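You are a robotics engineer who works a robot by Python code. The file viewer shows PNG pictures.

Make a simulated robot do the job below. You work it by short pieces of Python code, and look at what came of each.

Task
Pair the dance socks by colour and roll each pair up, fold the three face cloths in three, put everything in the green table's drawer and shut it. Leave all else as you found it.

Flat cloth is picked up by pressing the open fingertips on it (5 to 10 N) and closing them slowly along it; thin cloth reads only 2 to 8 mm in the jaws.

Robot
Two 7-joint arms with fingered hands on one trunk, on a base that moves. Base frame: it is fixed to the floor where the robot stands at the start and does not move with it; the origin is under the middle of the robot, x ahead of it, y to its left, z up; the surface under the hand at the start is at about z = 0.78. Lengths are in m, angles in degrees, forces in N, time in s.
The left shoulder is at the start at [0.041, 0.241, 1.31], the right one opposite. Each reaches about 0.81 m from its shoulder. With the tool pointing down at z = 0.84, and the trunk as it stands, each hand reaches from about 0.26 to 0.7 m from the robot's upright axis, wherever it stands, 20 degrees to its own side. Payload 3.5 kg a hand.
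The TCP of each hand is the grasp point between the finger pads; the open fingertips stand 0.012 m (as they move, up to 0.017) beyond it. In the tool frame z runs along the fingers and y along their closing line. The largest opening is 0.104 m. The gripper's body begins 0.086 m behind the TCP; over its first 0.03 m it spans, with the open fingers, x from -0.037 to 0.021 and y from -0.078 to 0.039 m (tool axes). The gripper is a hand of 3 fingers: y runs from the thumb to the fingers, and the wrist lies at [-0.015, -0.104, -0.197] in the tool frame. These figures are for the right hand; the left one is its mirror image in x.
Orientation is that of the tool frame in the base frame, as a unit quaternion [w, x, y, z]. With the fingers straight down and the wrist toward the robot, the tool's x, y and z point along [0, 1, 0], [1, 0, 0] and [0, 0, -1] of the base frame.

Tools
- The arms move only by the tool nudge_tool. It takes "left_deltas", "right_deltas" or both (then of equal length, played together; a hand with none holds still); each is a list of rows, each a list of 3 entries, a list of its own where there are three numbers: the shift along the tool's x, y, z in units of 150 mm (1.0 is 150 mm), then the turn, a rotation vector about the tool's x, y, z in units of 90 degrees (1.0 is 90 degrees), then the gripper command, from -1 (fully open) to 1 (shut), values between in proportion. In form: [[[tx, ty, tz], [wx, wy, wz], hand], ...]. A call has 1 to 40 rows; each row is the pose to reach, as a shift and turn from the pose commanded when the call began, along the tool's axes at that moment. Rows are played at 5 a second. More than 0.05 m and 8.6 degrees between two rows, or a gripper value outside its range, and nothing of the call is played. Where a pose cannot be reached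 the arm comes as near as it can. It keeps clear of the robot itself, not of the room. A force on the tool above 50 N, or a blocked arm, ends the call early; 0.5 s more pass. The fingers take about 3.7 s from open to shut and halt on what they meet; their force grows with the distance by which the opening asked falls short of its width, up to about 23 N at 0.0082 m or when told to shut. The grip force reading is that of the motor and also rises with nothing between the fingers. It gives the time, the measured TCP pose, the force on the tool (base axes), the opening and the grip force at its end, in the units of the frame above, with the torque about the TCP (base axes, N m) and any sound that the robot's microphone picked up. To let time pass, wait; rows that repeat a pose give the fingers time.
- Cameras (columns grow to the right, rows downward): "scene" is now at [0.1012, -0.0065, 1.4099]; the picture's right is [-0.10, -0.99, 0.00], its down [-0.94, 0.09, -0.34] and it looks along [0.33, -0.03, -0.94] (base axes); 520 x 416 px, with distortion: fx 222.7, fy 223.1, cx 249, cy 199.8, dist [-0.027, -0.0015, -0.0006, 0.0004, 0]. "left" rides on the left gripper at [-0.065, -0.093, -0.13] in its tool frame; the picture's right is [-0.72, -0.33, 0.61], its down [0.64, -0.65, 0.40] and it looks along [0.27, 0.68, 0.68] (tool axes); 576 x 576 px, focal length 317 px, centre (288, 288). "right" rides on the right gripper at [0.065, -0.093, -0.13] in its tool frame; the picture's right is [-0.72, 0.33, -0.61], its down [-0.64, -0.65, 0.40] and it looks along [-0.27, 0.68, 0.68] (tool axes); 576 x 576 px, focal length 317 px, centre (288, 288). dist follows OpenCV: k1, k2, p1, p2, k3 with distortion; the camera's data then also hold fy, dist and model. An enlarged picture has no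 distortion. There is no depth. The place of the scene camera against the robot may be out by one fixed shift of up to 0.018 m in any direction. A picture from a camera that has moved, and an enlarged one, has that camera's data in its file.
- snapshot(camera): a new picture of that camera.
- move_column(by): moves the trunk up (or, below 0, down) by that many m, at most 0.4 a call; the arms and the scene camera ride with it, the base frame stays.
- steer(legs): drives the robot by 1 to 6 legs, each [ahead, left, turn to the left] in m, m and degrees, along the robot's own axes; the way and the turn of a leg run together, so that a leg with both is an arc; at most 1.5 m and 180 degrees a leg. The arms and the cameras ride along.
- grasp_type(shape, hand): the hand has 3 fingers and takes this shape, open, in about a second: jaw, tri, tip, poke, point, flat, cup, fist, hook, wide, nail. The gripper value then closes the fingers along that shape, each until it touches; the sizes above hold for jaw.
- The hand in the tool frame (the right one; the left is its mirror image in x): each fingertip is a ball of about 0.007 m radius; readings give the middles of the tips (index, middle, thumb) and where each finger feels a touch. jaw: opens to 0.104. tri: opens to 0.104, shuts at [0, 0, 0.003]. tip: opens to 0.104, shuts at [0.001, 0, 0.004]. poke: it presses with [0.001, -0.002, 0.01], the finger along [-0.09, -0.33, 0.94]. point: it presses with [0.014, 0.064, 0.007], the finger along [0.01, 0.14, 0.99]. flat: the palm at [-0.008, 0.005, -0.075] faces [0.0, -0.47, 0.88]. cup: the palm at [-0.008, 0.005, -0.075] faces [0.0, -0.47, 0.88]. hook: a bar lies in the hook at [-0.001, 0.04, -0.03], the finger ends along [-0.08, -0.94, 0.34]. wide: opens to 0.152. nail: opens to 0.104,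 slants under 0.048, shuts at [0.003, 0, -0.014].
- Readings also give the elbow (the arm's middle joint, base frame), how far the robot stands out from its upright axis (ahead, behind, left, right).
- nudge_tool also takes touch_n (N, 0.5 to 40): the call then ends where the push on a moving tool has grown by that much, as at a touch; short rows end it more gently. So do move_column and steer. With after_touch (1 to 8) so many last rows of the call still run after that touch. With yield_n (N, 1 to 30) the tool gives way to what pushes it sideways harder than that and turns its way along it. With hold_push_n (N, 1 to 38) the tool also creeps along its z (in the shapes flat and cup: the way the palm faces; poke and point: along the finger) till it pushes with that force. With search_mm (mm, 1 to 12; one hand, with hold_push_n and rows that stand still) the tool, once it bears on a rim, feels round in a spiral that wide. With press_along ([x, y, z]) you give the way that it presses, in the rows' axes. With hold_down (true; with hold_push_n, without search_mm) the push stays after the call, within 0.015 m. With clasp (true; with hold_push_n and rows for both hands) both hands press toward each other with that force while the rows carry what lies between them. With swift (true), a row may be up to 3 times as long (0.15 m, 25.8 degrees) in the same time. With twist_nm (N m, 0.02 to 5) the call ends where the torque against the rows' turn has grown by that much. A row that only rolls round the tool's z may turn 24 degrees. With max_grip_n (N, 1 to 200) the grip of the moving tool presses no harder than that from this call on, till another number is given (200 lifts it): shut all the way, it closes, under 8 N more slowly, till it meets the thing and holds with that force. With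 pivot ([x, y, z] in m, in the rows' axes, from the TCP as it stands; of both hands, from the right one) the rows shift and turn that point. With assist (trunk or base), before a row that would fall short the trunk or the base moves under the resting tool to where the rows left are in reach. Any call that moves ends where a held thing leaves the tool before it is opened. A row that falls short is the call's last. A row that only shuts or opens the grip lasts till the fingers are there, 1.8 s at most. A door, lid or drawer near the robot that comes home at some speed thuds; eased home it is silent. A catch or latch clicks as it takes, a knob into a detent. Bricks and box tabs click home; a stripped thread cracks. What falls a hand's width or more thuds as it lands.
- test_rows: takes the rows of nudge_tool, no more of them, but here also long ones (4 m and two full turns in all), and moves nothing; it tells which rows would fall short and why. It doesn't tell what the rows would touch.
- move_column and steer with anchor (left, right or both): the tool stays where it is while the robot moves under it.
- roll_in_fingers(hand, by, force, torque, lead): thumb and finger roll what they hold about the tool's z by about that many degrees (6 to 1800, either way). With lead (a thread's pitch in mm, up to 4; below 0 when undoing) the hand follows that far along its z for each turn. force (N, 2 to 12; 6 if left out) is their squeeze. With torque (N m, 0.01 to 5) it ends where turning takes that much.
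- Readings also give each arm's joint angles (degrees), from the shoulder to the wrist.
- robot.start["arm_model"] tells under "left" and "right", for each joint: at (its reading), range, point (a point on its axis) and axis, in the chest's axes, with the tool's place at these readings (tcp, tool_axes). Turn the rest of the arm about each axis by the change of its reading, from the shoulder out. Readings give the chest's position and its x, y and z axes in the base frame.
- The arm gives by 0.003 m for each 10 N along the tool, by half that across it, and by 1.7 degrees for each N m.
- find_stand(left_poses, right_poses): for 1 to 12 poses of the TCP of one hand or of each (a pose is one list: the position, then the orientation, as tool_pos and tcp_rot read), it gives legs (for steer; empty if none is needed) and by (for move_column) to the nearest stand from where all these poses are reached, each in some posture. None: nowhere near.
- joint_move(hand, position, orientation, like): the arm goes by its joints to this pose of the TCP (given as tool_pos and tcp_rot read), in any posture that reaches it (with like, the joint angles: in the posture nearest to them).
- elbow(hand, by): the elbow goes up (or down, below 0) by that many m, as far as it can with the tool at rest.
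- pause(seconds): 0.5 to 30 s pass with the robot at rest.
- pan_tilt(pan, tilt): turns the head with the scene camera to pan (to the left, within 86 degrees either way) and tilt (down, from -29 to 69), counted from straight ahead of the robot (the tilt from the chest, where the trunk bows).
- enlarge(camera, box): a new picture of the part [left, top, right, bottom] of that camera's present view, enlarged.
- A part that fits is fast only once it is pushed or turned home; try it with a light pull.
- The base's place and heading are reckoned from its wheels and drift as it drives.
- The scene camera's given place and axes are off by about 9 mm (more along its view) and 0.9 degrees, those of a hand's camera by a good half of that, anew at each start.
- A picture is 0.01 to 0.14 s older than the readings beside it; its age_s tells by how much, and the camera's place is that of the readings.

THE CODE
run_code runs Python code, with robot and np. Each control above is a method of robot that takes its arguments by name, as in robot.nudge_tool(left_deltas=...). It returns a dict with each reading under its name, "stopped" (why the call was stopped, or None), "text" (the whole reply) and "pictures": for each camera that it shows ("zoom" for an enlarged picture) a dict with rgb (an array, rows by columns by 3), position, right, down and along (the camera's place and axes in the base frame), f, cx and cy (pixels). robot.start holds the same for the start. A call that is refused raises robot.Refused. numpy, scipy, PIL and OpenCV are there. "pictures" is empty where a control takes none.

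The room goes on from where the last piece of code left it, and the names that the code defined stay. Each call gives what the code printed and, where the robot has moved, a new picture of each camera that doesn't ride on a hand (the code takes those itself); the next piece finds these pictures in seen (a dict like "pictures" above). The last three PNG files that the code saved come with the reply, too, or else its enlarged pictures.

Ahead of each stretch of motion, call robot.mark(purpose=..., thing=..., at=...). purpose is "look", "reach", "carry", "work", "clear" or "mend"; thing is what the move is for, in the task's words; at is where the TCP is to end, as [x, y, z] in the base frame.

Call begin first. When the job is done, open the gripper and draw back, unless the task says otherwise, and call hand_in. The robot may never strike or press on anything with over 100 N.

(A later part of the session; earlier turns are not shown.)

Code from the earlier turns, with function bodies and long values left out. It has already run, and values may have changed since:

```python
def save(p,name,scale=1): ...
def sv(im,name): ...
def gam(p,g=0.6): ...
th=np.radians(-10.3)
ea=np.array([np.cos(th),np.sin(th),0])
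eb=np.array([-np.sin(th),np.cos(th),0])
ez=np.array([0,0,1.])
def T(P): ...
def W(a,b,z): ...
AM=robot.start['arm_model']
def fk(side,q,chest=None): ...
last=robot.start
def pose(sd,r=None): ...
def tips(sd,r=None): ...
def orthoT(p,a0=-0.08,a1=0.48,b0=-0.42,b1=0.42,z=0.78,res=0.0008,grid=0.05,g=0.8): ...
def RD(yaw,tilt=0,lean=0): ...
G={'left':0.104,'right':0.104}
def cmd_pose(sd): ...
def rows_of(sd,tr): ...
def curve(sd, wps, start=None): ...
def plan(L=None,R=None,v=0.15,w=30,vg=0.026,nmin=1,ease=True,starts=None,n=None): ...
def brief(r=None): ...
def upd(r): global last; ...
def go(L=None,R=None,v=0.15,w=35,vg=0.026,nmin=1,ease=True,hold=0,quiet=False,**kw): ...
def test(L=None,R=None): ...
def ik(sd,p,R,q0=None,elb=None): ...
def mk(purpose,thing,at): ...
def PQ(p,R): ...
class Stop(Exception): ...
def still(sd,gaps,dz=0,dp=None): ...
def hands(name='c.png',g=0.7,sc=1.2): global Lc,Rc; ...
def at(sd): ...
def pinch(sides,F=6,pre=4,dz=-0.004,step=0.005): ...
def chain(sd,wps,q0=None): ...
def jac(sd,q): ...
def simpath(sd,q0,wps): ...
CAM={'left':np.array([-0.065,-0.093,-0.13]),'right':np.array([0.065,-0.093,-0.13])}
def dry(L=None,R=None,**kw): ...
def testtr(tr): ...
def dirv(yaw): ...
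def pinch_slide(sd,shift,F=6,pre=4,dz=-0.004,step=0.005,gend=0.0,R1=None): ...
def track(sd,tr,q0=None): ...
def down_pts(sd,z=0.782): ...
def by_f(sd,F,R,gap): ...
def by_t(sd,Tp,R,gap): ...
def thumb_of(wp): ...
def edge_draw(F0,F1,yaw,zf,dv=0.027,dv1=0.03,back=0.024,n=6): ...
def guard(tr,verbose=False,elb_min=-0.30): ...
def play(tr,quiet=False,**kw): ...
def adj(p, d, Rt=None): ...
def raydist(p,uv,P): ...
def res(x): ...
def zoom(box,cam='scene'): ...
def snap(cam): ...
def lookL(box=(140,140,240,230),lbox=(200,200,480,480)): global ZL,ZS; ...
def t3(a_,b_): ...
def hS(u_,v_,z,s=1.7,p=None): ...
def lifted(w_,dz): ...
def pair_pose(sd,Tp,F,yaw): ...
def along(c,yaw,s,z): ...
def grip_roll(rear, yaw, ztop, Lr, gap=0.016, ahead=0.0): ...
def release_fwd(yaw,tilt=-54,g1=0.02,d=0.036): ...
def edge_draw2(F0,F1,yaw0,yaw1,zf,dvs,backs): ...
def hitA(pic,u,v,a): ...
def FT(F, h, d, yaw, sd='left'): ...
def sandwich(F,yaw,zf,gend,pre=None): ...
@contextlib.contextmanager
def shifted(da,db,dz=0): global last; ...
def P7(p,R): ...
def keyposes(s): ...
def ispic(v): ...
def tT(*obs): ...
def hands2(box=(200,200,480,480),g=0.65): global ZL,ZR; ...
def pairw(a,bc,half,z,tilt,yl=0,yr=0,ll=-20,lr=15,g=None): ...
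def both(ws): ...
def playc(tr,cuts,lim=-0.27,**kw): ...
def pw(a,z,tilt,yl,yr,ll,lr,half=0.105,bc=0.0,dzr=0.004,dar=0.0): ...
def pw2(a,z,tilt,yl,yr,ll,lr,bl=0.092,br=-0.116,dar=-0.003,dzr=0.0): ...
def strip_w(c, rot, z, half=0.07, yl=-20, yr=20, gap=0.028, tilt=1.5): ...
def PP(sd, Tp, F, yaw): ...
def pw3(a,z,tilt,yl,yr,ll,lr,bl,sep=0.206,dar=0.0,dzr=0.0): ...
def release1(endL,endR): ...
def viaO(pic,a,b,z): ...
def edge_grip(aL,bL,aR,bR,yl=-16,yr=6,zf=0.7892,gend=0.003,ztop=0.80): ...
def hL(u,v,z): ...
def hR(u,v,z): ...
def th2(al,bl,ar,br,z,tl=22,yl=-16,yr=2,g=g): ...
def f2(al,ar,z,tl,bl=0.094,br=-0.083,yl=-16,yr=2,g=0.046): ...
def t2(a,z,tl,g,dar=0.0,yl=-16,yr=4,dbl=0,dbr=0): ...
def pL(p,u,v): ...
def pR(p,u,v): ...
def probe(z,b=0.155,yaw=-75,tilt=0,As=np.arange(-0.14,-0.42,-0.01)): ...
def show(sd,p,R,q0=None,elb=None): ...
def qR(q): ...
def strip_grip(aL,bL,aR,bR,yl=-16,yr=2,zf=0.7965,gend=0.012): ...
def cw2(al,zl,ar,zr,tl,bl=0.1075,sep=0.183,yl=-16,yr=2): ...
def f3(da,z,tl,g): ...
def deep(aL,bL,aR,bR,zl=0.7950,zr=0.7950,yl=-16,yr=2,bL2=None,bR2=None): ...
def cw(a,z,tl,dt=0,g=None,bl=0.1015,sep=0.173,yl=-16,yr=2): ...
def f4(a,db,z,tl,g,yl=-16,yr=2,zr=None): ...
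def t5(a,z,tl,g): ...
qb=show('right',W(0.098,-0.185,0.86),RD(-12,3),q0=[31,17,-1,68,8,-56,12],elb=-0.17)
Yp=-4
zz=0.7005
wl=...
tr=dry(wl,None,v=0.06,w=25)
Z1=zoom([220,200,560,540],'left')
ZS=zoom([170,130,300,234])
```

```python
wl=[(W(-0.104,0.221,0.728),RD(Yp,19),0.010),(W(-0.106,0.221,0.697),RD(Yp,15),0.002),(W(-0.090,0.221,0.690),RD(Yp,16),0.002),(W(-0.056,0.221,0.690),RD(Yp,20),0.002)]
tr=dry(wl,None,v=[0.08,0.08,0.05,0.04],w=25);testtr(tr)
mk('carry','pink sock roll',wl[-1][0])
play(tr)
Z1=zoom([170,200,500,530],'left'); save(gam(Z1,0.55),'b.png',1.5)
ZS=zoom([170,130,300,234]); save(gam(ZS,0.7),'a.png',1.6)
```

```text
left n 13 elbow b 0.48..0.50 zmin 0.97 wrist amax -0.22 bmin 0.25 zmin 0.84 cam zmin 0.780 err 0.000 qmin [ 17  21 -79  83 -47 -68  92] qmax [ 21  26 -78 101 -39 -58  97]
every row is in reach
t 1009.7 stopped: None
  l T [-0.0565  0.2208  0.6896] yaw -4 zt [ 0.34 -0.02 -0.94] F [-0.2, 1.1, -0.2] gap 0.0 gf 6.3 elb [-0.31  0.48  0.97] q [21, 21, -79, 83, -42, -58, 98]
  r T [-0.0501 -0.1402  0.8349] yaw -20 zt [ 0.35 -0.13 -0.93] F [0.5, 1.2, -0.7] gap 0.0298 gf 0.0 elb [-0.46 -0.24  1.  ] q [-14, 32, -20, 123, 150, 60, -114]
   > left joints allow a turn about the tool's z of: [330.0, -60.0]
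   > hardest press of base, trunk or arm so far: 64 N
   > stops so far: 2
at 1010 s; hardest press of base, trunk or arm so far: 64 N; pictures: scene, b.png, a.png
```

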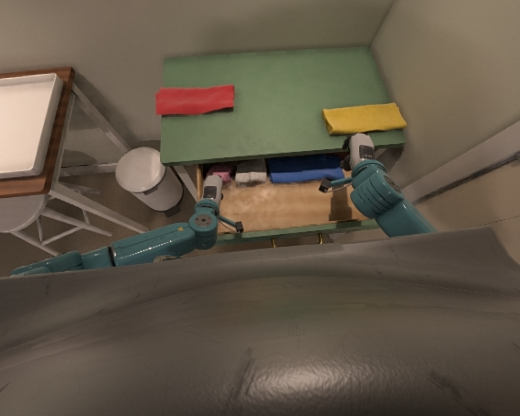

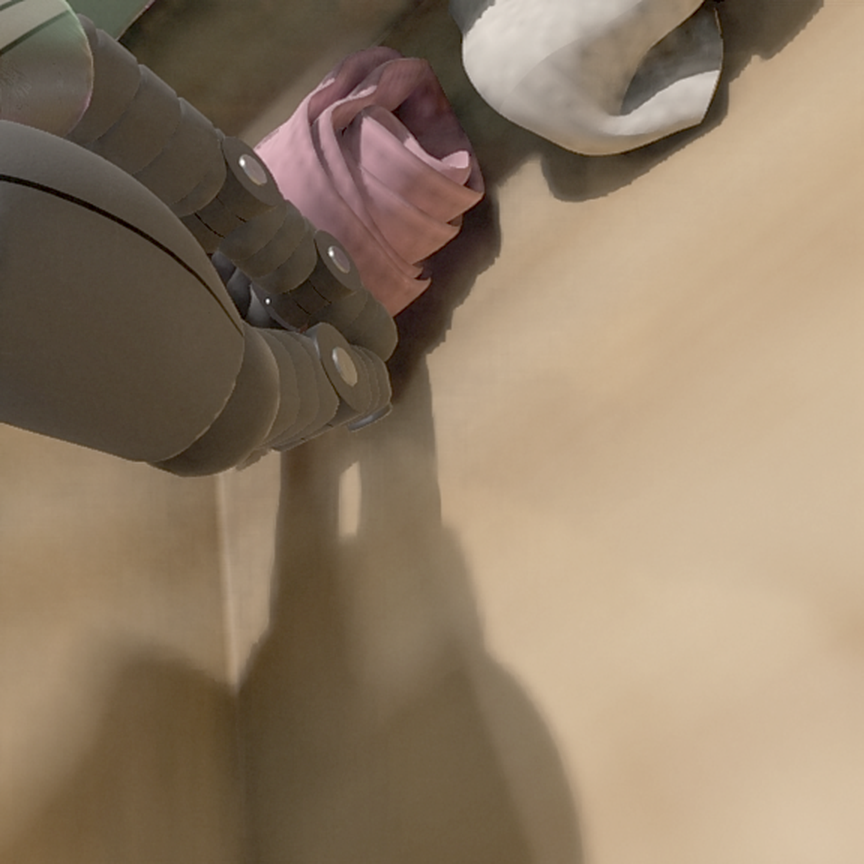

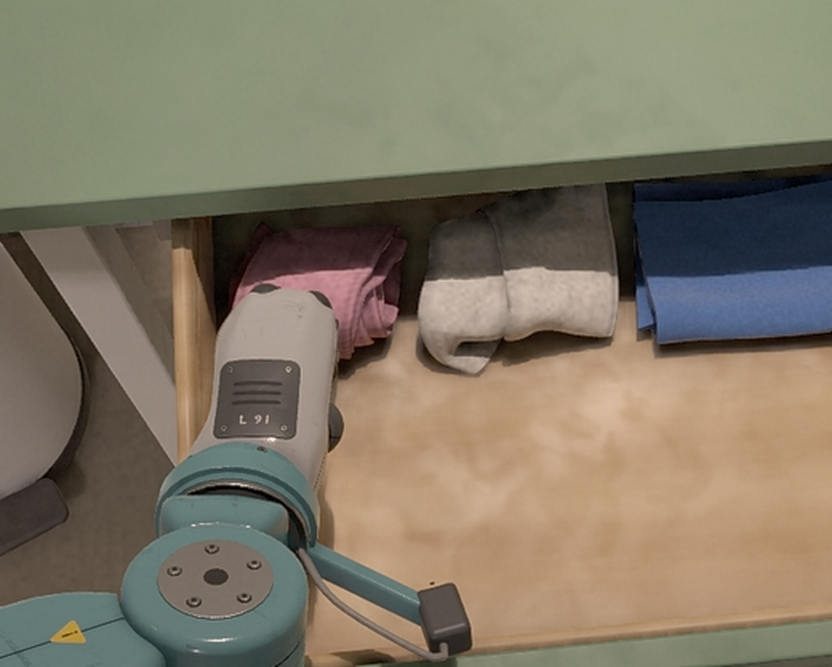

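```python
wl=[(W(-0.078,0.221,0.705),RD(Yp,18),0.008),(W(-0.078,0.228,0.78),RD(Yp,16),0.025),(W(-0.02,0.285,0.865),RD(-10,12),0.05)]
tr=dry(wl,None,v=[0.08,0.14,0.15],w=30);testtr(tr)
mk('clear','pink sock roll',wl[-1][0])
play(tr)
ZS=zoom([170,70,430,250]); save(gam(ZS,0.7),'a.png',2)
ZY=zoom([310,85,420,160]); sv(orthoT(ZY,-0.02,0.2,-0.41,-0.08,z=0.795,res=0.0004),'b.png')
print(qb)
show('right',W(0.098,-0.185,0.86),RD(-12,3),qb)
```

```text
left n 11 elbow b 0.48..0.58 zmin 0.97 wrist amax -0.16 bmin 0.25 zmin 0.84 cam zmin 0.785 err 0.000 qmin [ 20  21 -79  85 -42 -74  68] qmax [ 35  42 -68 122  -1 -60  97]
every row is in reach
t 1012.3 stopped: None
  l T [-0.0201  0.285   0.8658] yaw -10 zt [ 0.21 -0.04 -0.98] F [0.1, 0.3, 0.2] gap 0.0483 gf 0.2 elb [-0.27  0.58  1.04] q [34, 42, -67, 123, -2, -70, 67]
  r T [-0.0501 -0.1403  0.8348] yaw -20 zt [ 0.35 -0.13 -0.93] F [0.5, 1.5, -1.1] gap 0.0298 gf 0.1 elb [-0.46 -0.24  1.  ] q [-14, 32, -20, 123, 150, 60, -114]
   > left joints allow a turn about the tool's z of: [70.0, -80.0]
   > hardest press of base, trunk or arm so far: 64 N
   > stops so far: 2
[ 21.83818067  16.40276022   0.81189674  93.69120357   8.03055739
 -71.1267429   12.45540359]
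r [ 0.098 -0.185  0.86 ] q [22, 16, 1, 94, 8, -71, 12] err 0.000 0.0 elb [-0.29 -0.17  0.98] wr [-0.02 -0.18  1.05]
at 1012 s; hardest press of base, trunk or arm so far: 64 N; pictures: scene, a.png, b.png
```

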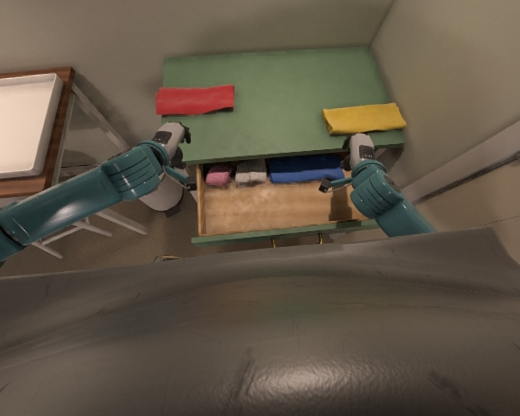

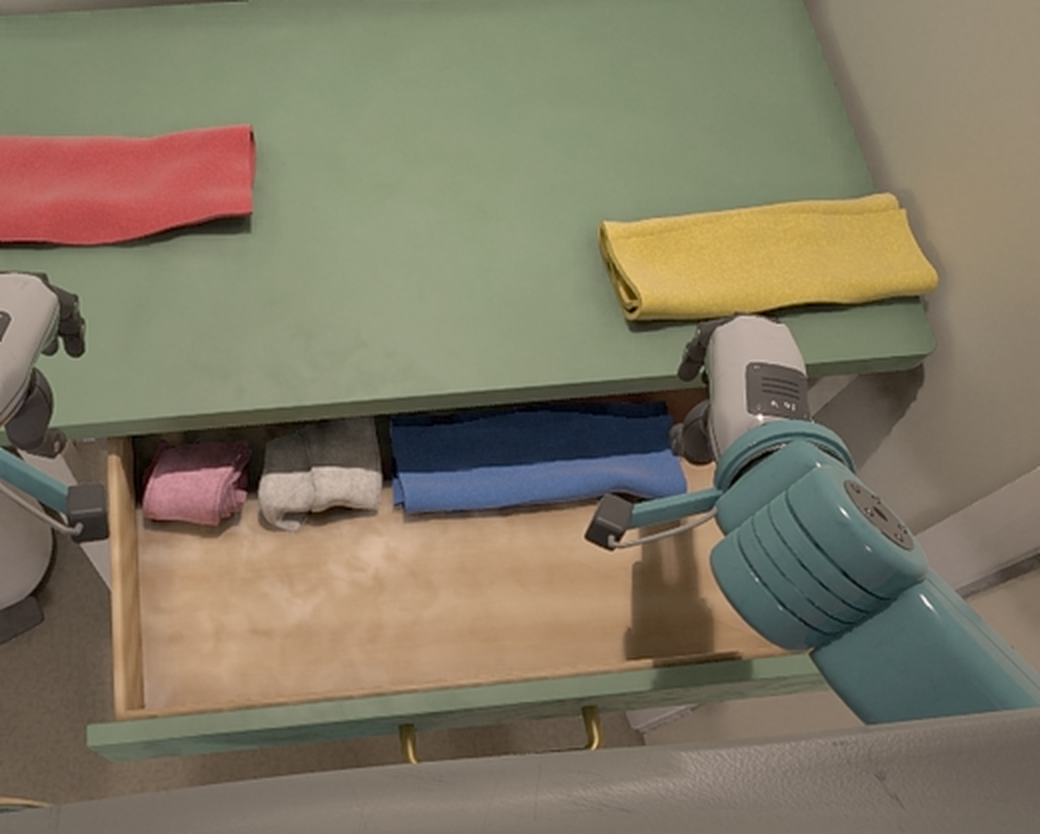

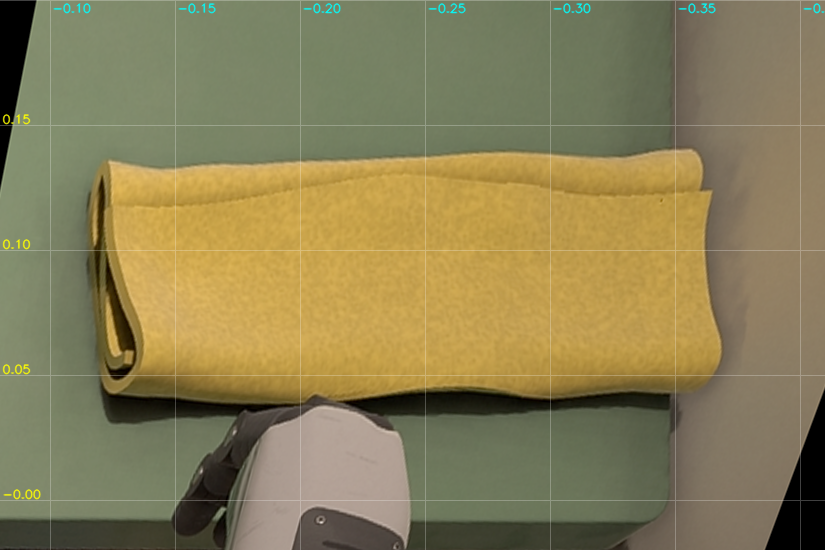

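```python
q0=np.array(last['right_joint angles'],float)
for s in np.linspace(0,1,11):
    q=q0+(qb-q0)*s;pp,RR,pts=fk('right',q)
    print(round(s,1),'tcp',T(pp).round(2),'cam',T(pp+RR@CAM['right']).round(2),'wr',T(pts[5]).round(2),'el',T(pts[3]).round(2))
```

```text
0.0 tcp [-0.05 -0.14  0.84] cam [-0.15 -0.03  0.92] wr [-0.22 -0.1   0.98] el [-0.46 -0.24  0.99]
0.1 tcp [ 0.01 -0.14  0.9 ] cam [-0.12 -0.04  0.95] wr [-0.19 -0.1   0.98] el [-0.44 -0.23  0.99]
0.2 tcp [ 0.05 -0.12  0.96] cam [-0.1  -0.04  0.97] wr [-0.17 -0.11  0.98] el [-0.42 -0.23  0.98]
0.3 tcp [ 0.07 -0.09  1.  ] cam [-0.09 -0.03  0.98] wr [-0.15 -0.12  0.99] el [-0.41 -0.22  0.98]
0.4 tcp [ 0.09 -0.06  1.01] cam [-0.08 -0.03  0.99] wr [-0.13 -0.13  1.  ] el [-0.39 -0.21  0.97]
0.5 tcp [ 0.1  -0.04  1.  ] cam [-0.08 -0.04  0.99] wr [-0.11 -0.14  1.  ] el [-0.37 -0.21  0.97]
0.6 tcp [ 0.11 -0.04  0.98] cam [-0.07 -0.05  0.98] wr [-0.09 -0.15  1.01] el [-0.36 -0.2   0.97]
0.7 tcp [ 0.11 -0.05  0.94] cam [-0.05 -0.06  0.98] wr [-0.07 -0.15  1.02] el [-0.34 -0.19  0.97]
0.8 tcp [ 0.12 -0.09  0.9 ] cam [-0.04 -0.07  0.98] wr [-0.05 -0.16  1.03] el [-0.32 -0.18  0.97]
0.9 tcp [ 0.11 -0.13  0.88] cam [-0.01 -0.08  0.98] wr [-0.03 -0.17  1.04] el [-0.31 -0.18  0.98]
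1.0 tcp [ 0.1  -0.18  0.86] cam [ 0.01 -0.1   0.98] wr [-0.02 -0.18  1.05] el [-0.29 -0.17  0.98]
at 1012 s; hardest press of base, trunk or arm so far: 64 N; pictures: none, as the robot has not moved
```

```python
pt=W(0.094,-0.175,0.85);Rt=RD(-12,3)
qb2=show('right',pt,Rt,qb)
mk('reach','yellow face cloth',W(0.094,-0.175,0.80))
r=upd(robot.joint_move(hand='right',position=[float(x) for x in pt],orientation=P7(pt,Rt)[3:],like=[float(x) for x in qb2]))
brief()
hands()
```

```text
r [ 0.094 -0.175  0.85 ] q [21, 15, 0, 94, 7, -70, 13] err 0.000 0.0 elb [-0.29 -0.16  0.98] wr [-0.02 -0.17  1.04]
t 1015.7 stopped: None
  l T [-0.0203  0.2849  0.8654] yaw -10 zt [ 0.2  -0.04 -0.98] F [0.2, 0.5, 0.3] gap 0.0485 gf 0.1 elb [-0.27  0.58  1.04] q [34, 42, -67, 123, -2, -70, 67]
  r T [ 0.0944 -0.1755  0.8498] yaw -12 zt [ 0.05 -0.01 -1.  ] F [0.1, 1.1, -1.1] gap 0.0298 gf 0.0 elb [-0.29 -0.16  0.98] q [21, 15, 0, 94, 7, -70, 13]
   > hardest press of base, trunk or arm so far: 64 N
   > stops so far: 2
at 1016 s; hardest press of base, trunk or arm so far: 64 N; pictures: scene, c.png
```

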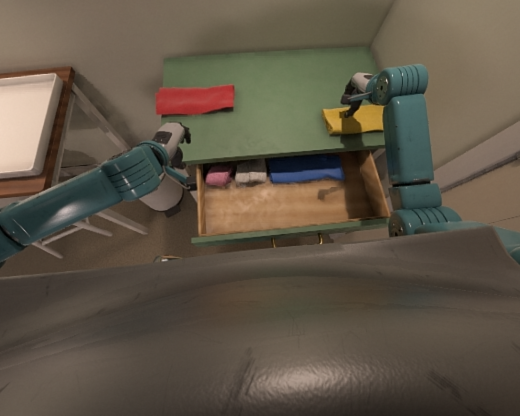

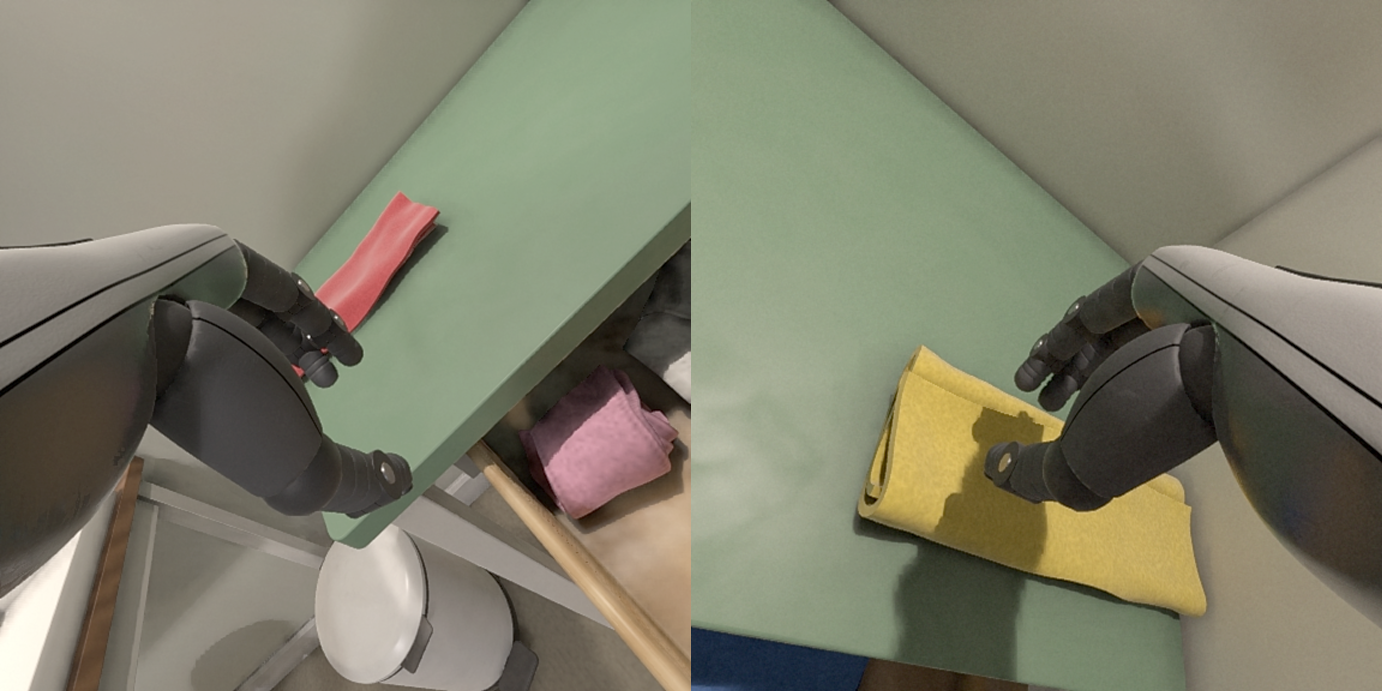

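```python
def carry_wps(bl,yl,yr,sep=0.173,a_f=0.095,ahang=-0.060):
    dg=deep(a_f,bl,a_f,bl-sep,zl=0.7946,zr=0.7942,yl=yl,yr=yr)
    ws=[cw(a,z,t,dt,bl=bl,sep=sep,yl=yl,yr=yr) for a,z,t,dt in [(-0.030,0.803,45,-2),(-0.060,0.804,42,-2),(-0.064,0.775,36,0),(ahang,0.752,30,0),(ahang-0.012,0.744,25,0),(ahang-0.040,0.730,18,0),(ahang-0.058,0.712,12,0),(ahang-0.065,0.699,9,0)]]
    L_,R_=both(ws)
    return dg['left']+L_,dg['right']+R_
def sim(sd,wps,q0=None,start=None):
    tr=plan(**{'L' if sd=='left' else 'R':wps},v=0.08,w=25,starts={sd:start} if start else None)[sd]
    o=track(sd,tr,q0);qs=np.array([x[0] for x in o]);el=np.array([x[1] for x in o]);er=np.array([x[2] for x in o])
    wr=np.array([T(fk(sd,x[0])[2][5]) for x in o])
    print(sd[0],'err %.3f@%d/%d'%(er.max(),er.argmax(),len(er)),'elb b %.2f..%.2f a %.2f z %.2f'%(el[:,1].min(),el[:,1].max(),el[:,0].min(),el[:,2].min()),'wr b %.2f'%wr[:,1].min(),'qmin',qs.min(0).round().astype(int).tolist(),'qmax',qs.max(0).round().astype(int).tolist(),'dq',np.abs(np.diff(qs,axis=0)).max().round())
    return o
print(np.array(AM['right']['range']))
for bl,yl,yr in [(0.1015,-16,2),(0.03,-20,-2),(0.03,-20,8),(-0.046,-25,-10),(-0.046,-25,0),(-0.046,-20,-20)]:
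    print(bl,yl,yr)
    L_,R_=carry_wps(bl,yl,yr)
    sim('left',[(W(0.03,bl+0.1,0.86),RD(yl,8),0.055)]+L_);sim('right',R_)
```

```text
[[ -66.  170.]
 [ -23.  147.]
 [-147.  147.]
 [   2.  144.]
 [-164.  164.]
 [-115.  115.]
 [-172.  172.]]
0.1015 -16 2
l err 0.000@27/49 elb b 0.39..0.57 a -0.31 z 0.96 wr b 0.15 qmin [21, 5, -86, 72, -74, -70, 57] qmax [48, 41, -67, 121, 9, -57, 114] dq 10.0
r err 0.000@17/44 elb b -0.16..-0.09 a -0.53 z 0.95 wr b -0.16 qmin [-26, 0, -9, 91, -11, -71, 10] qmax [20, 14, 1, 109, 6, 16, 14] dq 10.0
0.03 -20 -2
l err 0.000@31/53 elb b 0.33..0.57 a -0.30 z 0.97 wr b 0.09 qmin [24, -8, -91, 59, -72, -72, 54] qmax [51, 41, -68, 122, 9, -55, 117] dq 10.0
r err 0.000@15/42 elb b -0.17..-0.13 a -0.53 z 0.96 wr b -0.16 qmin [-27, 7, -3, 89, 2, -70, 6] qmax [19, 16, 5, 108, 11, 16, 13] dq 10.0
0.03 -20 8
l err 0.000@31/53 elb b 0.33..0.57 a -0.30 z 0.97 wr b 0.09 qmin [24, -8, -91, 59, -72, -72, 54] qmax [51, 41, -68, 122, 9, -55, 117] dq 10.0
r err 0.000@14/42 elb b -0.22..-0.17 a -0.52 z 0.97 wr b -0.19 qmin [-26, 15, -13, 87, 8, -70, -14] qmax [19, 28, 2, 105, 35, 23, 12] dq 11.0
-0.046 -25 -10
l err 0.007@22/58 elb b 0.25..0.57 a -0.27 z 1.00 wr b 0.02 qmin [35, -23, -112, 34, -58, -73, 50] qmax [60, 41, -68, 122, 24, -43, 129] dq 11.0
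r err 0.000@15/42 elb b -0.19..-0.13 a -0.53 z 0.96 wr b -0.21 qmin [-25, 8, 1, 87, 5, -70, 6] qmax [20, 19, 13, 105, 13, 16, 12] dq 10.0
-0.046 -25 0
l err 0.007@22/58 elb b 0.25..0.57 a -0.27 z 1.00 wr b 0.02 qmin [35, -23, -112, 34, -58, -73, 50] qmax [60, 41, -68, 122, 24, -43, 129] dq 11.0
r err 0.000@14/42 elb b -0.23..-0.17 a -0.52 z 0.97 wr b -0.23 qmin [-28, 16, -7, 83, 9, -70, -13] qmax [19, 30, 9, 102, 39, 25, 11] dq 11.0
-0.046 -20 -20
l err 0.013@22/58 elb b 0.25..0.57 a -0.29 z 0.99 wr b 0.01 qmin [29, -23, -115, 32, -63, -75, 56] qmax [61, 41, -68, 122, 21, -48, 128] dq 14.0
r err 0.000@15/42 elb b -0.17..-0.04 a -0.52 z 0.95 wr b -0.19 qmin [-24, -11, 1, 88, -27, -70, 13] qmax [20, 16, 26, 106, 7, 16, 31] dq 10.0
at 1016 s; hardest press of base, trunk or arm so far: 64 N; pictures: none, as the robot has not moved
```

```python
for af in (0.095,0.075,0.06):
    L_,R_=carry_wps(-0.040,-25,-10,a_f=af)
    o=sim('left',[(W(0.0,0.08,0.86),RD(-22,8),0.055)]+L_)
go(R=[(W(0.093,-0.175,0.82),RD(-10,1.5),0.024),(W(0.093,-0.175,0.801),RD(-10,1.5),0.024)],v=[0.07,0.035],quiet=True)
st=(W(0.093,-0.175,0.797),RD(-10,1.5),0.024)
tr1=plan(R=[(W(0.066,-0.054,0.797),RD(-10,1.5),0.024)],v=0.07,starts={'right':st})
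tr={'right':[st]*2+tr1['right']}
mk('carry','yellow face cloth',W(0.066,-0.054,0.798))
play(tr,hold_push_n=3.5)
ZS=zoom([250,85,420,205]);sv(orthoT(ZS,-0.06,0.2,-0.34,0.08,z=0.79,res=0.0005),'a.png')
save(gam(snap('right'),0.8),'c.png',1.2)
```

```text
l err 0.003@22/58 elb b 0.25..0.57 a -0.27 z 1.00 wr b 0.03 qmin [34, -23, -109, 34, -60, -75, 49] qmax [59, 41, -68, 122, 23, -43, 127] dq 15.0
l err 0.000@34/56 elb b 0.27..0.57 a -0.30 z 0.98 wr b 0.03 qmin [26, -20, -96, 42, -73, -75, 51] qmax [52, 41, -68, 122, 9, -49, 125] dq 10.0
l err 0.000@33/55 elb b 0.28..0.57 a -0.30 z 0.98 wr b 0.03 qmin [26, -18, -96, 42, -73, -75, 53] qmax [50, 41, -68, 122, 7, -49, 125] dq 10.0
t 1020.3 stopped: None
  l T [-0.0207  0.285   0.8654] yaw -10 zt [ 0.2  -0.04 -0.98] F [0.3, 0.2, 0.1] gap 0.0485 gf 0.0 elb [-0.27  0.58  1.04] q [34, 42, -67, 123, -2, -70, 67]
  r T [ 0.0661 -0.0548  0.8006] yaw -10 zt [ 0.03 -0.01 -1.  ] F [0.7, -0.8, 3.9] gap 0.025 gf 0.1 elb [-0.32 -0.09  0.96] q [15, 2, -9, 94, -9, -67, 20]
   > right joints allow a turn about the tool's z of: [20.0, -130.0]
   > hardest press of base, trunk or arm so far: 64 N
   > stops so far: 2
at 1020 s; hardest press of base, trunk or arm so far: 64 N; pictures: scene, a.png, c.png
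```

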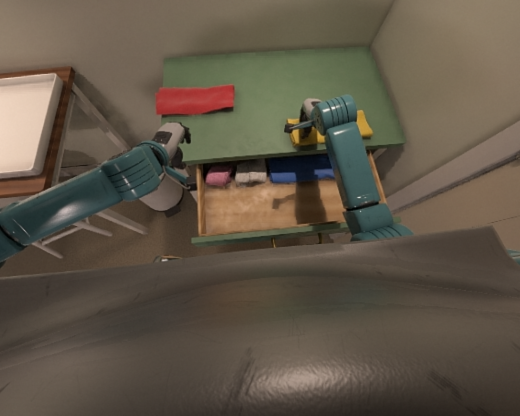

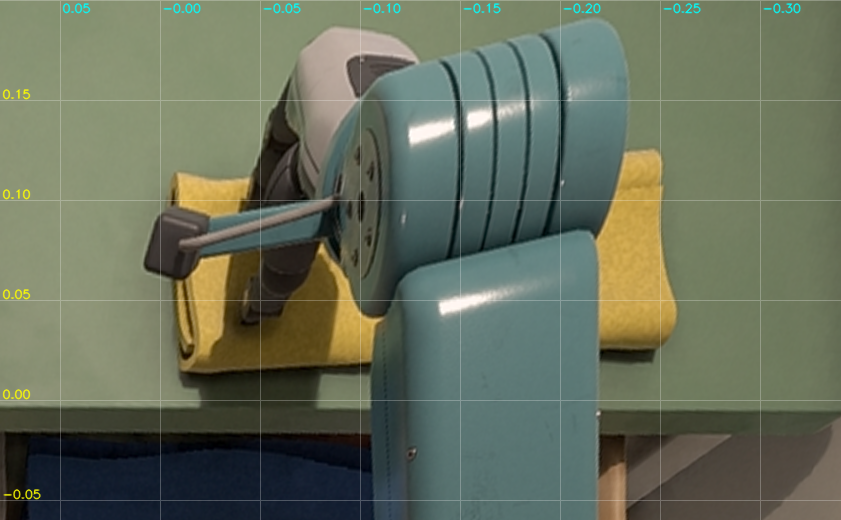

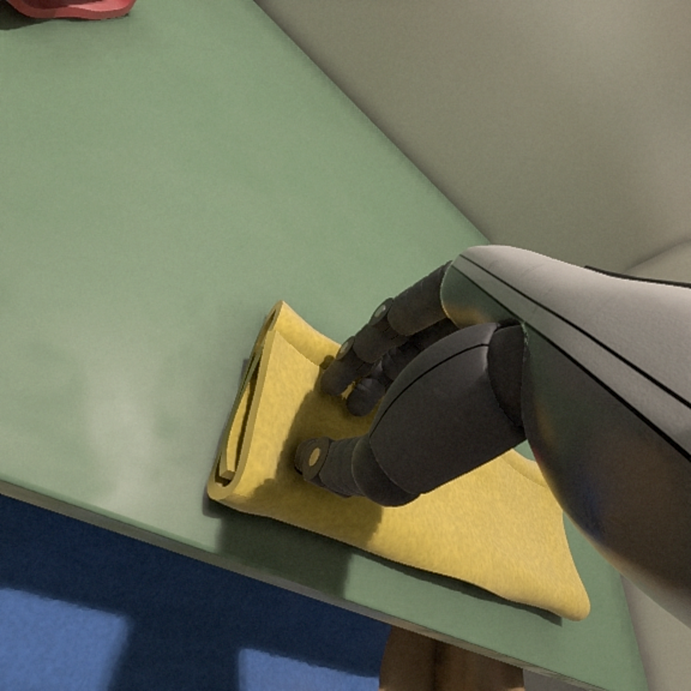

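```python
YL,YR=-22,-10
dg=deep(0.068,-0.046,0.077,-0.216,zl=0.7946,zr=0.7942,yl=YL,yr=YR,bL2=-0.042,bR2=-0.212)
pr,_=pose('right')
Lw=[(W(-0.012,0.24,0.866),RD(-12,10),0.052),(W(0.02,0.06,0.852),RD(-19,6),0.056)]+dg['left'][:2]
Rw=[(pr+0.028*ez,RD(YR,2),0.030),(W(0.05,-0.18,0.838),RD(YR,4),0.052)]+dg['right'][:2]
tr=dry(Lw,Rw,v=[0.09,0.17,0.12,0.04],w=25);testtr(tr)
mk('reach','yellow face cloth',dg['right'][-1][0])
playc(tr,[10],lim=-0.27);print([T(t).round(4) for s in('left','right') for t in tips(s)])
hands2()
```

```text
left n 16 elbow b 0.25..0.57 zmin 1.02 wrist amax -0.07 bmin 0.02 zmin 0.99 cam zmin 0.921 err 0.000 qmin [ 35 -23 -76  40  -1 -75  56] qmax [ 51  41 -68 122   6 -51  66]
right n 16 elbow b -0.18..-0.09 zmin 0.96 wrist amax -0.05 bmin -0.20 zmin 0.99 cam zmin 0.921 err 0.000 qmin [  9   2  -9  95  -9 -72   8] qmax [ 16  18   6 103  13 -61  20]
every row is in reach
elbow -0.213 [10, 25, -2, 103, 13, -65, 20]
elbow -0.215 [9, 26, -2, 95, 15, -58, 17]
t 1024.6 stopped: None
  l T [ 0.0332 -0.0343  0.7976] yaw -22 zt [ 0.05 -0.03 -1.  ] F [0.7, 1.1, 4.2] gap 0.0565 gf 0.0 elb [-0.19  0.26  1.08] q [55, -22, -86, 41, 14, -50, 62]
  r T [ 0.0422 -0.2078  0.7973] yaw -10 zt [ 0.05 -0.01 -1.  ] F [-0.8, 0.8, 4.2] gap 0.0563 gf 0.1 elb [-0.35 -0.21  0.98] q [9, 26, -2, 95, 15, -58, 17]
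   > left joints allow a turn about the tool's z of: [30.0, 0.0]
   > right joints allow a turn about the tool's z of: [70.0, -120.0]
   > hardest press of base, trunk or arm so far: 64 N
   > stops so far: 2
[array([ 0.0639, -0.0533,  0.7949]), array([ 0.0704, -0.0382,  0.7972]), array([-7.000e-04, -2.090e-02,  7.921e-01]), array([ 0.0785, -0.2082,  0.7946]), array([ 0.0753, -0.2252,  0.7943]), array([ 0.0065, -0.2012,  0.7924])]
at 1025 s; hardest press of base, trunk or arm so far: 64 N; pictures: scene, c.png
```

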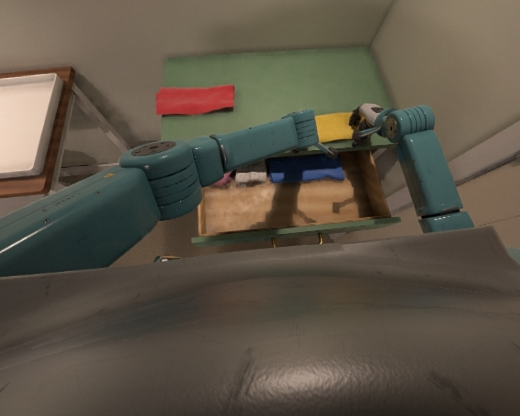

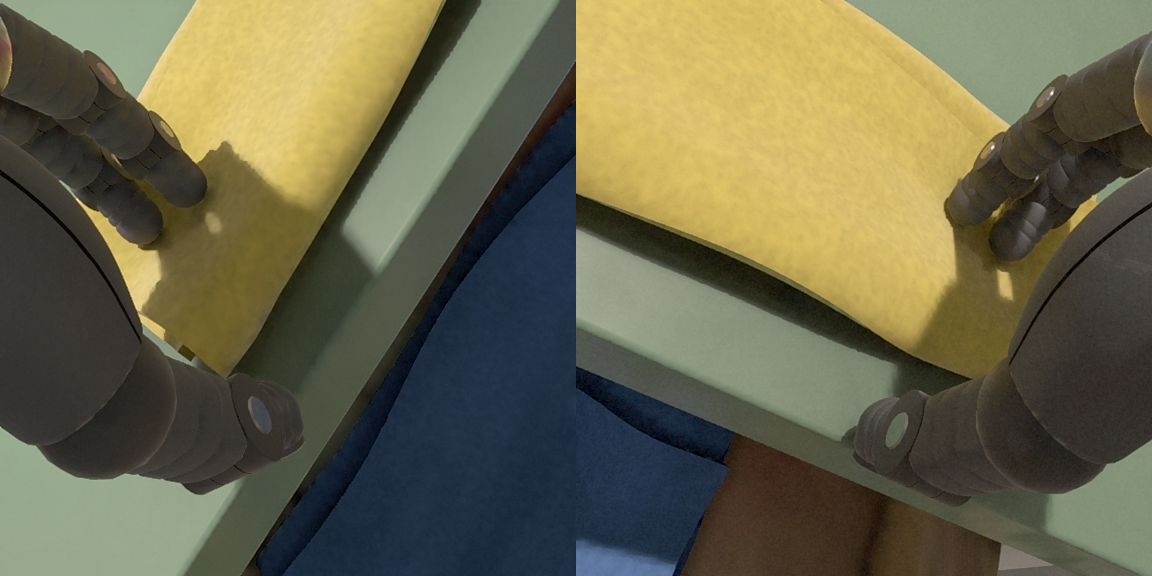

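```python
tr=dry(dg['left'][2:5],dg['right'][2:5],v=[0.06,0.05,0.045],w=25);testtr(tr)
print(len(tr['right']),[ (round(x[0][5]),x[1][1].round(2)) for x in track('right',tr['right'])])
mk('work','yellow face cloth',dg['right'][4][0])
playc(tr,[6],lim=-0.275)
print([T(t).round(4) for s in('left','right') for t in tips(s)])
S=zoom([250,100,420,220]);sv(orthoT(S,-0.08,0.14,-0.32,0.06,z=0.785,res=0.0004),'b.png');hands2()
```

```text
left n 10 elbow b 0.26..0.30 zmin 1.01 wrist amax -0.07 bmin 0.03 zmin 0.86 cam zmin 0.818 err 0.000 qmin [  39  -21 -104   44  -47  -60   64] qmax [ 55 -12 -86  59  13 -51 112]
right n 10 elbow b -0.21..-0.13 zmin 0.96 wrist amax -0.08 bmin -0.20 zmin 0.86 cam zmin 0.818 err 0.000 qmin [-17   8  -2  96  -8 -58  18] qmax [  7  26  11 104  14   0  21]
every row is in reach
10 [(-58, np.float64(-0.21)), (-57, np.float64(-0.21)), (-55, np.float64(-0.21)), (-48, np.float64(-0.21)), (-40, np.float64(-0.2)), (-31, np.float64(-0.18)), (-23, np.float64(-0.17)), (-14, np.float64(-0.15)), (-4, np.float64(-0.14)), (0, np.float64(-0.13))]
elbow -0.185 [-11, 19, 4, 104, 1, -31, 22]
elbow -0.131 [-17, 8, 11, 96, -9, 0, 20]
t 1028.0 stopped: None
  l T [-0.0261 -0.0304  0.7736] yaw -22 zt [ 0.57 -0.23 -0.79] F [2.0, 1.6, 2.3] gap 0.0653 gf 0.1 elb [-0.23  0.29  1.02] q [44, -16, -114, 53, -38, -64, 117]
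  r T [-0.0273 -0.2031  0.7734] yaw -10 zt [ 0.6  -0.11 -0.79] F [0.9, 2.8, 1.8] gap 0.0655 gf 0.0 elb [-0.49 -0.13  0.96] q [-17, 8, 11, 96, -9, 0, 20]
   > left joints allow a turn about the tool's z of: [140.0, 0.0]
   > right joints allow a turn about the tool's z of: [10.0, -290.0]
   > hardest press of base, trunk or arm so far: 64 N
   > stops so far: 2
[array([ 0.0036, -0.0489,  0.7948]), array([ 0.0095, -0.0332,  0.7956]), array([-0.0544, -0.0194,  0.7462]), array([ 0.0083, -0.2022,  0.7948]), array([ 0.0038, -0.2198,  0.7953]), array([-0.0566, -0.1973,  0.7457])]
at 1028 s; hardest press of base, trunk or arm so far: 64 N; pictures: scene, b.png, c.png
```

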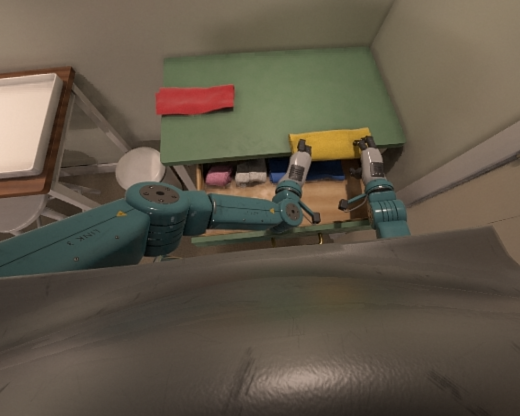

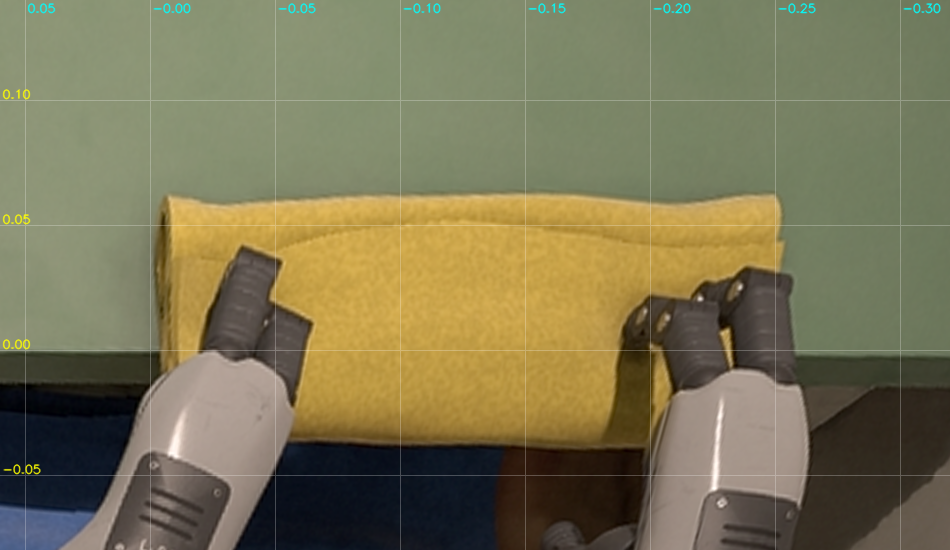

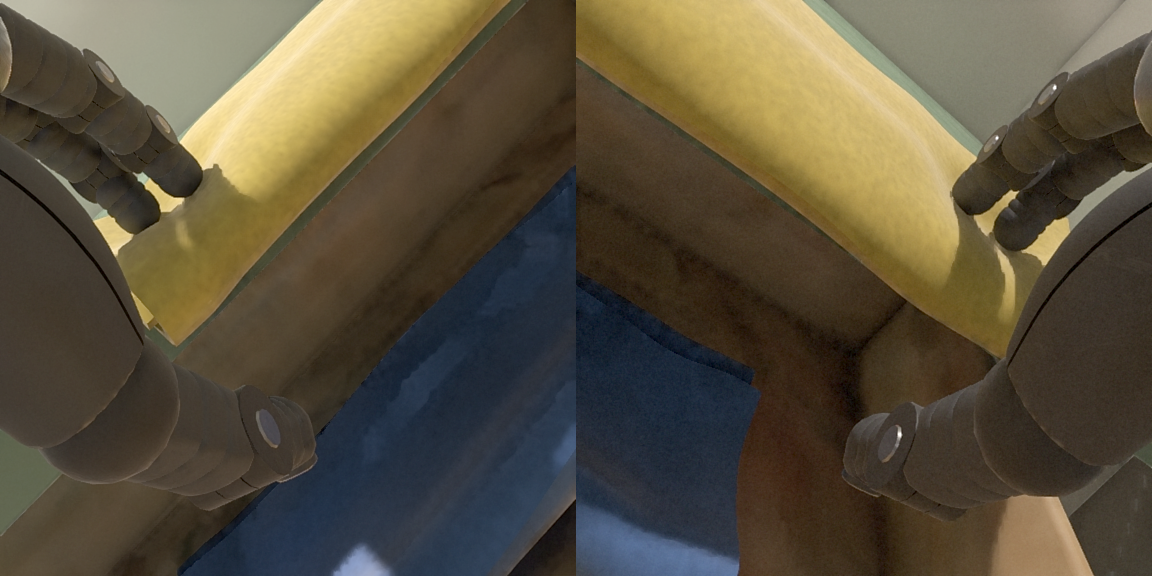

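```python
tr=dry(dg['left'][5:],dg['right'][5:],v=0.05,w=25)
for sd in tr: tr[sd]+=[tr[sd][-1]]*2
testtr(tr)
mk('reach','yellow face cloth',dg['right'][-1][0])
playc(tr,[6],lim=-0.275,max_grip_n=9)
print([T(t).round(4) for s in('left','right') for t in tips(s)])
S=zoom([250,100,420,220]);sv(orthoT(S,-0.08,0.14,-0.32,0.06,z=0.785,res=0.0004),'b.png');hands2()
```

```text
left n 14 elbow b 0.26..0.29 zmin 1.02 wrist amax -0.20 bmin 0.05 zmin 0.83 cam zmin 0.794 err 0.000 qmin [  40  -21 -119   37  -49  -65  118] qmax [  44  -16 -114   51  -39  -64  130]
right n 14 elbow b -0.13..-0.11 zmin 0.96 wrist amax -0.22 bmin -0.19 zmin 0.83 cam zmin 0.794 err 0.000 qmin [-17   4  11  87 -10   2  18] qmax [-14   7  14  95  -9  16  20]
left hand would fall short: row 2, 3, 4, 5, 6, 7, 8, 9, 10, 11, 12, 13, 14, 15, 16 (row 2: the arm would meet the robot's body; short by 0.004 m and 3.0 degrees; the last pose is in reach with the trunk moved by -0.05 m; with assist the robot looks for a place from which the rows are in reach)
elbow -0.122 [-16, 6, 12, 93, -10, 5, 19]
Traceback (most recent call last):
  File "code424", line 5, in <module>
    playc(tr,[6],lim=-0.275,max_grip_n=9)
    ~~~~~^^^^^^^^^^^^^^^^^^^^^^^^^^^^^^^^
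  File "code211", line 4, in playc
    r=play({sd:t[e[i]:e[i+1]] for sd,t in tr.items()},quiet=True,**kw)
  File "code44", line 4, in play
    r=_play(tr,quiet,**kw)
  File "code8", line 75, in play
    r=upd(robot.nudge_tool(**args,**kw))
          ~~~~~~~~~~~~~~~~^^^^^^^^^^^^^
Refused: row 1 steps farther than a row can; nothing moved
at 1029 s; hardest press of base, trunk or arm so far: 64 N; pictures: scene
```

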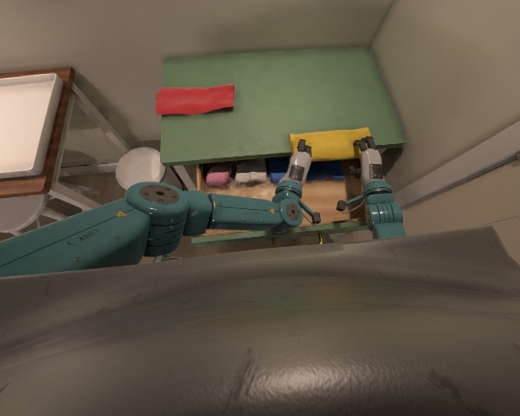

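```python
brief();print(last['text'][:1500])
print([T(t).round(4) for s in('left','right') for t in tips(s)],G)
hands2()
```

```text
t 1028.8 stopped: None
  l T [-0.0263 -0.0305  0.7737] yaw -22 zt [ 0.57 -0.23 -0.79] F [1.5, 2.0, 1.7] gap 0.0634 gf 0.5 elb [-0.23  0.29  1.02] q [44, -16, -114, 53, -38, -64, 117]
  r T [-0.0245 -0.2031  0.7733] yaw -10 zt [ 0.65 -0.12 -0.75] F [0.7, 1.8, 1.5] gap 0.0588 gf 0.1 elb [-0.48 -0.12  0.96] q [-16, 6, 12, 93, -10, 5, 19]
   > left hand out of reach, approached as far as the arm can: row 2 (row 2: the arm would meet the robot's body; short by 0.004 m and 3.0 degrees)
   > left joints allow a turn about the tool's z of: [140.0, 0.0]
   > right joints allow a turn about the tool's z of: [10.0, -290.0]
   > hardest press of base, trunk or arm so far: 64 N
   > stops so far: 2
t: 1028.8
left_tool_pos: [0.2502, -0.0871, 0.7737]
left_tcp_rot: [0.285, 0.828, 0.456, 0.158]
left_contact_force: [1.5, 2.0, 1.7]
left_ft_torque: [-0.32, -0.04, -0.3]
left_finger_gap: 0.0634
left_grasp_force: 0.5
left_shape: jaw
left_fingertips: [[-0.006, 0.0402, 0.0046], [0.0107, 0.0403, 0.0038], [0.0, -0.037, 0.003]]
left_joint angles: [44.1, -15.5, -113.8, 52.6, -37.8, -63.9, 116.7]
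left_elbow: [0.106, 0.265, 1.021]
left hand out of reach, approached as far as the arm can: row 2 (row 2: the arm would meet the robot's body; short by 0.004 m and 3.0 degrees)
right_tool_pos: [0.2211, -0.2572, 0.7733]
right_tcp_rot: [0.289, 0.77, 0.532, 0.2]
right_contact_force: [0.7, 1.8, 1.5]
right_ft_torque: [-0.14, -0.16, -0.35]
right_finger_gap: 0.0588
right_grasp_force: 0.1
right_shape: jaw
right_fingertips: [[0.0058, 0.0365, 0.004], [-0.0106, 0.0378, 0.0041], [0.0002, -0.0354, 0.0028]]
right_joint angles: [-16.5, 5.6, 12.3, 93.4, -9.5, 5.3, 19.2]
right_elbow: [-0.216, -0.095, 0.961]
left joints allow a turn about the tool's z of: [140.0, 0.0]
right joints allow a turn about the tool's z of: [10.0, -290.0]
trunk travel left (down, up): [-0.346, 0.408]
robot x, y, heading: [-0.1325, 0.1698, -9.7]
stands out: [0.48, 0.24, 0.31, 0.39]
chest position: [-0.1033, 0.1659, 1.2511]
chest axes: [[0.9804, -0.1733, -0.0937], [0.1741, 0.9847, -0.0002], [0.0923, -0.0161, 0.9956]]
head pan, tilt: [-5.8, 70.4]
hardest press of base, trunk or arm so far: 64 N
stops so far: 2
[array([ 0.0034, -0.049 ,  0.7948]), array([ 0.0093, -0.0334,  0.7956]), array([-0.0516, -0.0203,  0.7485]), array([ 0.0061, -0.2028,  0.7943]), array([ 0.0042, -0.2191,  0.7951]), array([-0.0489, -0.1984,  0.7479])] {'left': np.float64(0.03804602059835518), 'right': np.float64(0.03804602059835518)}
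at 1029 s; hardest press of base, trunk or arm so far: 64 N; pictures: c.png
```

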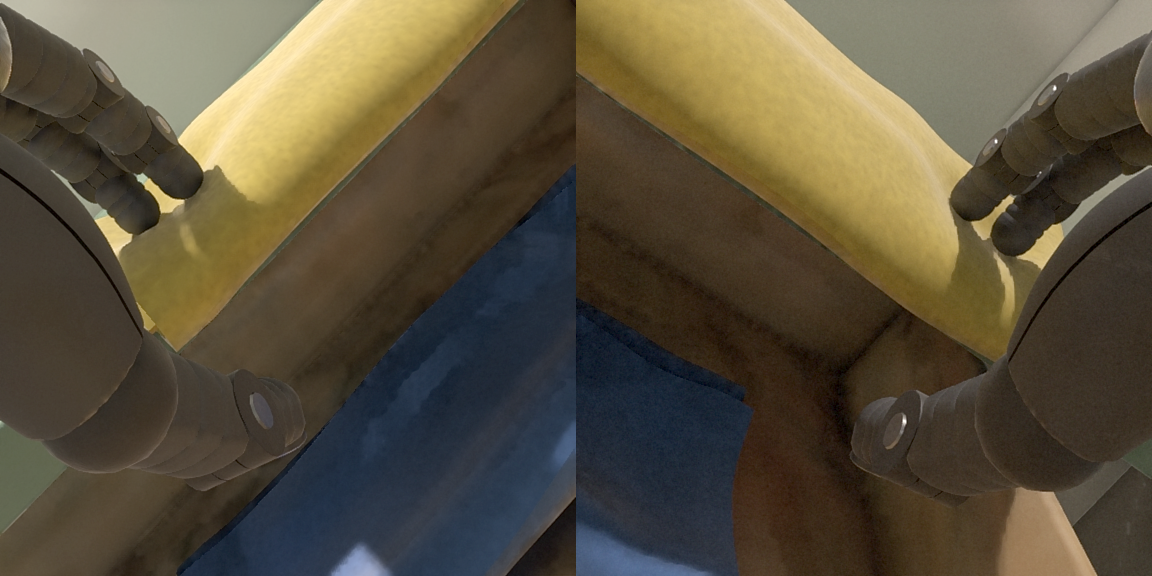

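```python
def rest_wps(yl,yr,bl=-0.042,sep=0.170,ahang=-0.060):
    d=deep(0.06,bl,0.06,bl-sep,zl=0.7946,zr=0.7942,yl=yl,yr=yr)
    ws=[cw(a,z,t,dt,bl=bl+0.002,sep=sep,yl=yl,yr=yr) for a,z,t,dt in [(-0.030,0.803,45,-2),(-0.060,0.804,42,-2),(-0.064,0.775,36,0),(ahang,0.752,30,0),(ahang-0.012,0.744,25,0),(ahang-0.040,0.730,18,0),(ahang-0.058,0.712,12,0),(ahang-0.065,0.699,9,0),(ahang-0.085,0.699,3,0)]]
    L_,R_=both(ws)
    return d['left'][4:]+L_,d['right'][4:]+R_
def sh(w,da,db): return [(p+da*ea+db*eb,R,g) for p,R,g in w]
for yl,yr,da,db in [(-22,-10,0,0),(-38,-10,0,0),(-22,-10,0,0.05),(-22,-10,0,0.08),(-22,-10,0.02,0.07),(-28,-10,0,0.05)]:
    L_,R_=rest_wps(yl,yr)
    tr=plan(sh(L_,da,db),sh(R_,da,db),v=0.1,w=30)
    print(yl,yr,da,db,end=': ');testtr(tr)
```

```text
-22 -10 0 0: left hand would fall short: row 8, 9, 10, 11, 12, 13, 14, 15, 16, 17, 18, 19, 20, 23, 24, 25, 26, 27, 28, 29, 30 (row 8: the arm would meet the robot's body; short by 0.004 m and 5.0 degrees; the last pose is in reach with the trunk moved by -0.1 m; with assist the robot looks for a place from which the rows are in reach)
-38 -10 0 0: left hand would fall short: row 29 (row 29: the arm would meet the robot's body; short by 0.015 m and 5.0 degrees; another posture of the arm reaches the last pose; with assist the robot looks for a place from which the rows are in reach)
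-22 -10 0 0.05: every row is in reach
-22 -10 0 0.08: every row is in reach
-22 -10 0.02 0.07: every row is in reach
-28 -10 0 0.05: every row is in reach
at 1029 s; hardest press of base, trunk or arm so far: 64 N; pictures: scene
```

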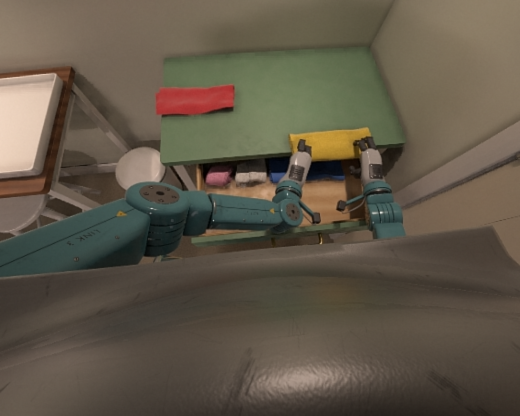

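```python
print(np.degrees(th))
mk('mend','yellow face cloth',pose('right')[0])
r=upd(robot.steer(legs=[[0,-0.06,0]],anchor='both'));brief()
print(r['robot x, y, heading'],r['stands out'],T([*r['robot x, y, heading'][:2],0]))
print([T(t).round(4) for s in('left','right') for t in tips(s)])
S=zoom([230,100,400,220]);sv(orthoT(S,-0.08,0.14,-0.32,0.06,z=0.785,res=0.0004),'b.png');hands2()
```

```text
-10.3
t 1031.5 stopped: None
  l T [-0.0278 -0.0315  0.7744] yaw -22 zt [ 0.57 -0.23 -0.79] F [0.4, -0.4, 3.7] gap 0.0578 gf 0.0 elb [-0.21  0.29  1.01] q [46, -3, -113, 69, -40, -68, 115]
  r T [-0.0257 -0.2046  0.7736] yaw -10 zt [ 0.65 -0.12 -0.75] F [-1.4, 1.4, 2.8] gap 0.0584 gf 0.1 elb [-0.49 -0.13  0.96] q [-17, -4, 11, 96, -14, 5, 14]
   > hardest press of base, trunk or arm so far: 64 N
   > stops so far: 2
[-0.1472, 0.1105, -10.0] [0.47, 0.24, 0.3, 0.33] [-0.45265984  0.09284439  0.        ]
[array([-6.000e-04, -4.890e-02,  7.947e-01]), array([ 0.0055, -0.0334,  0.7941]), array([-0.053 , -0.0212,  0.7492]), array([ 0.0045, -0.2044,  0.7943]), array([ 0.0013, -0.2203,  0.7938]), array([-0.0512, -0.1995,  0.747 ])]
at 1032 s; hardest press of base, trunk or arm so far: 64 N; pictures: scene, b.png, c.png
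```

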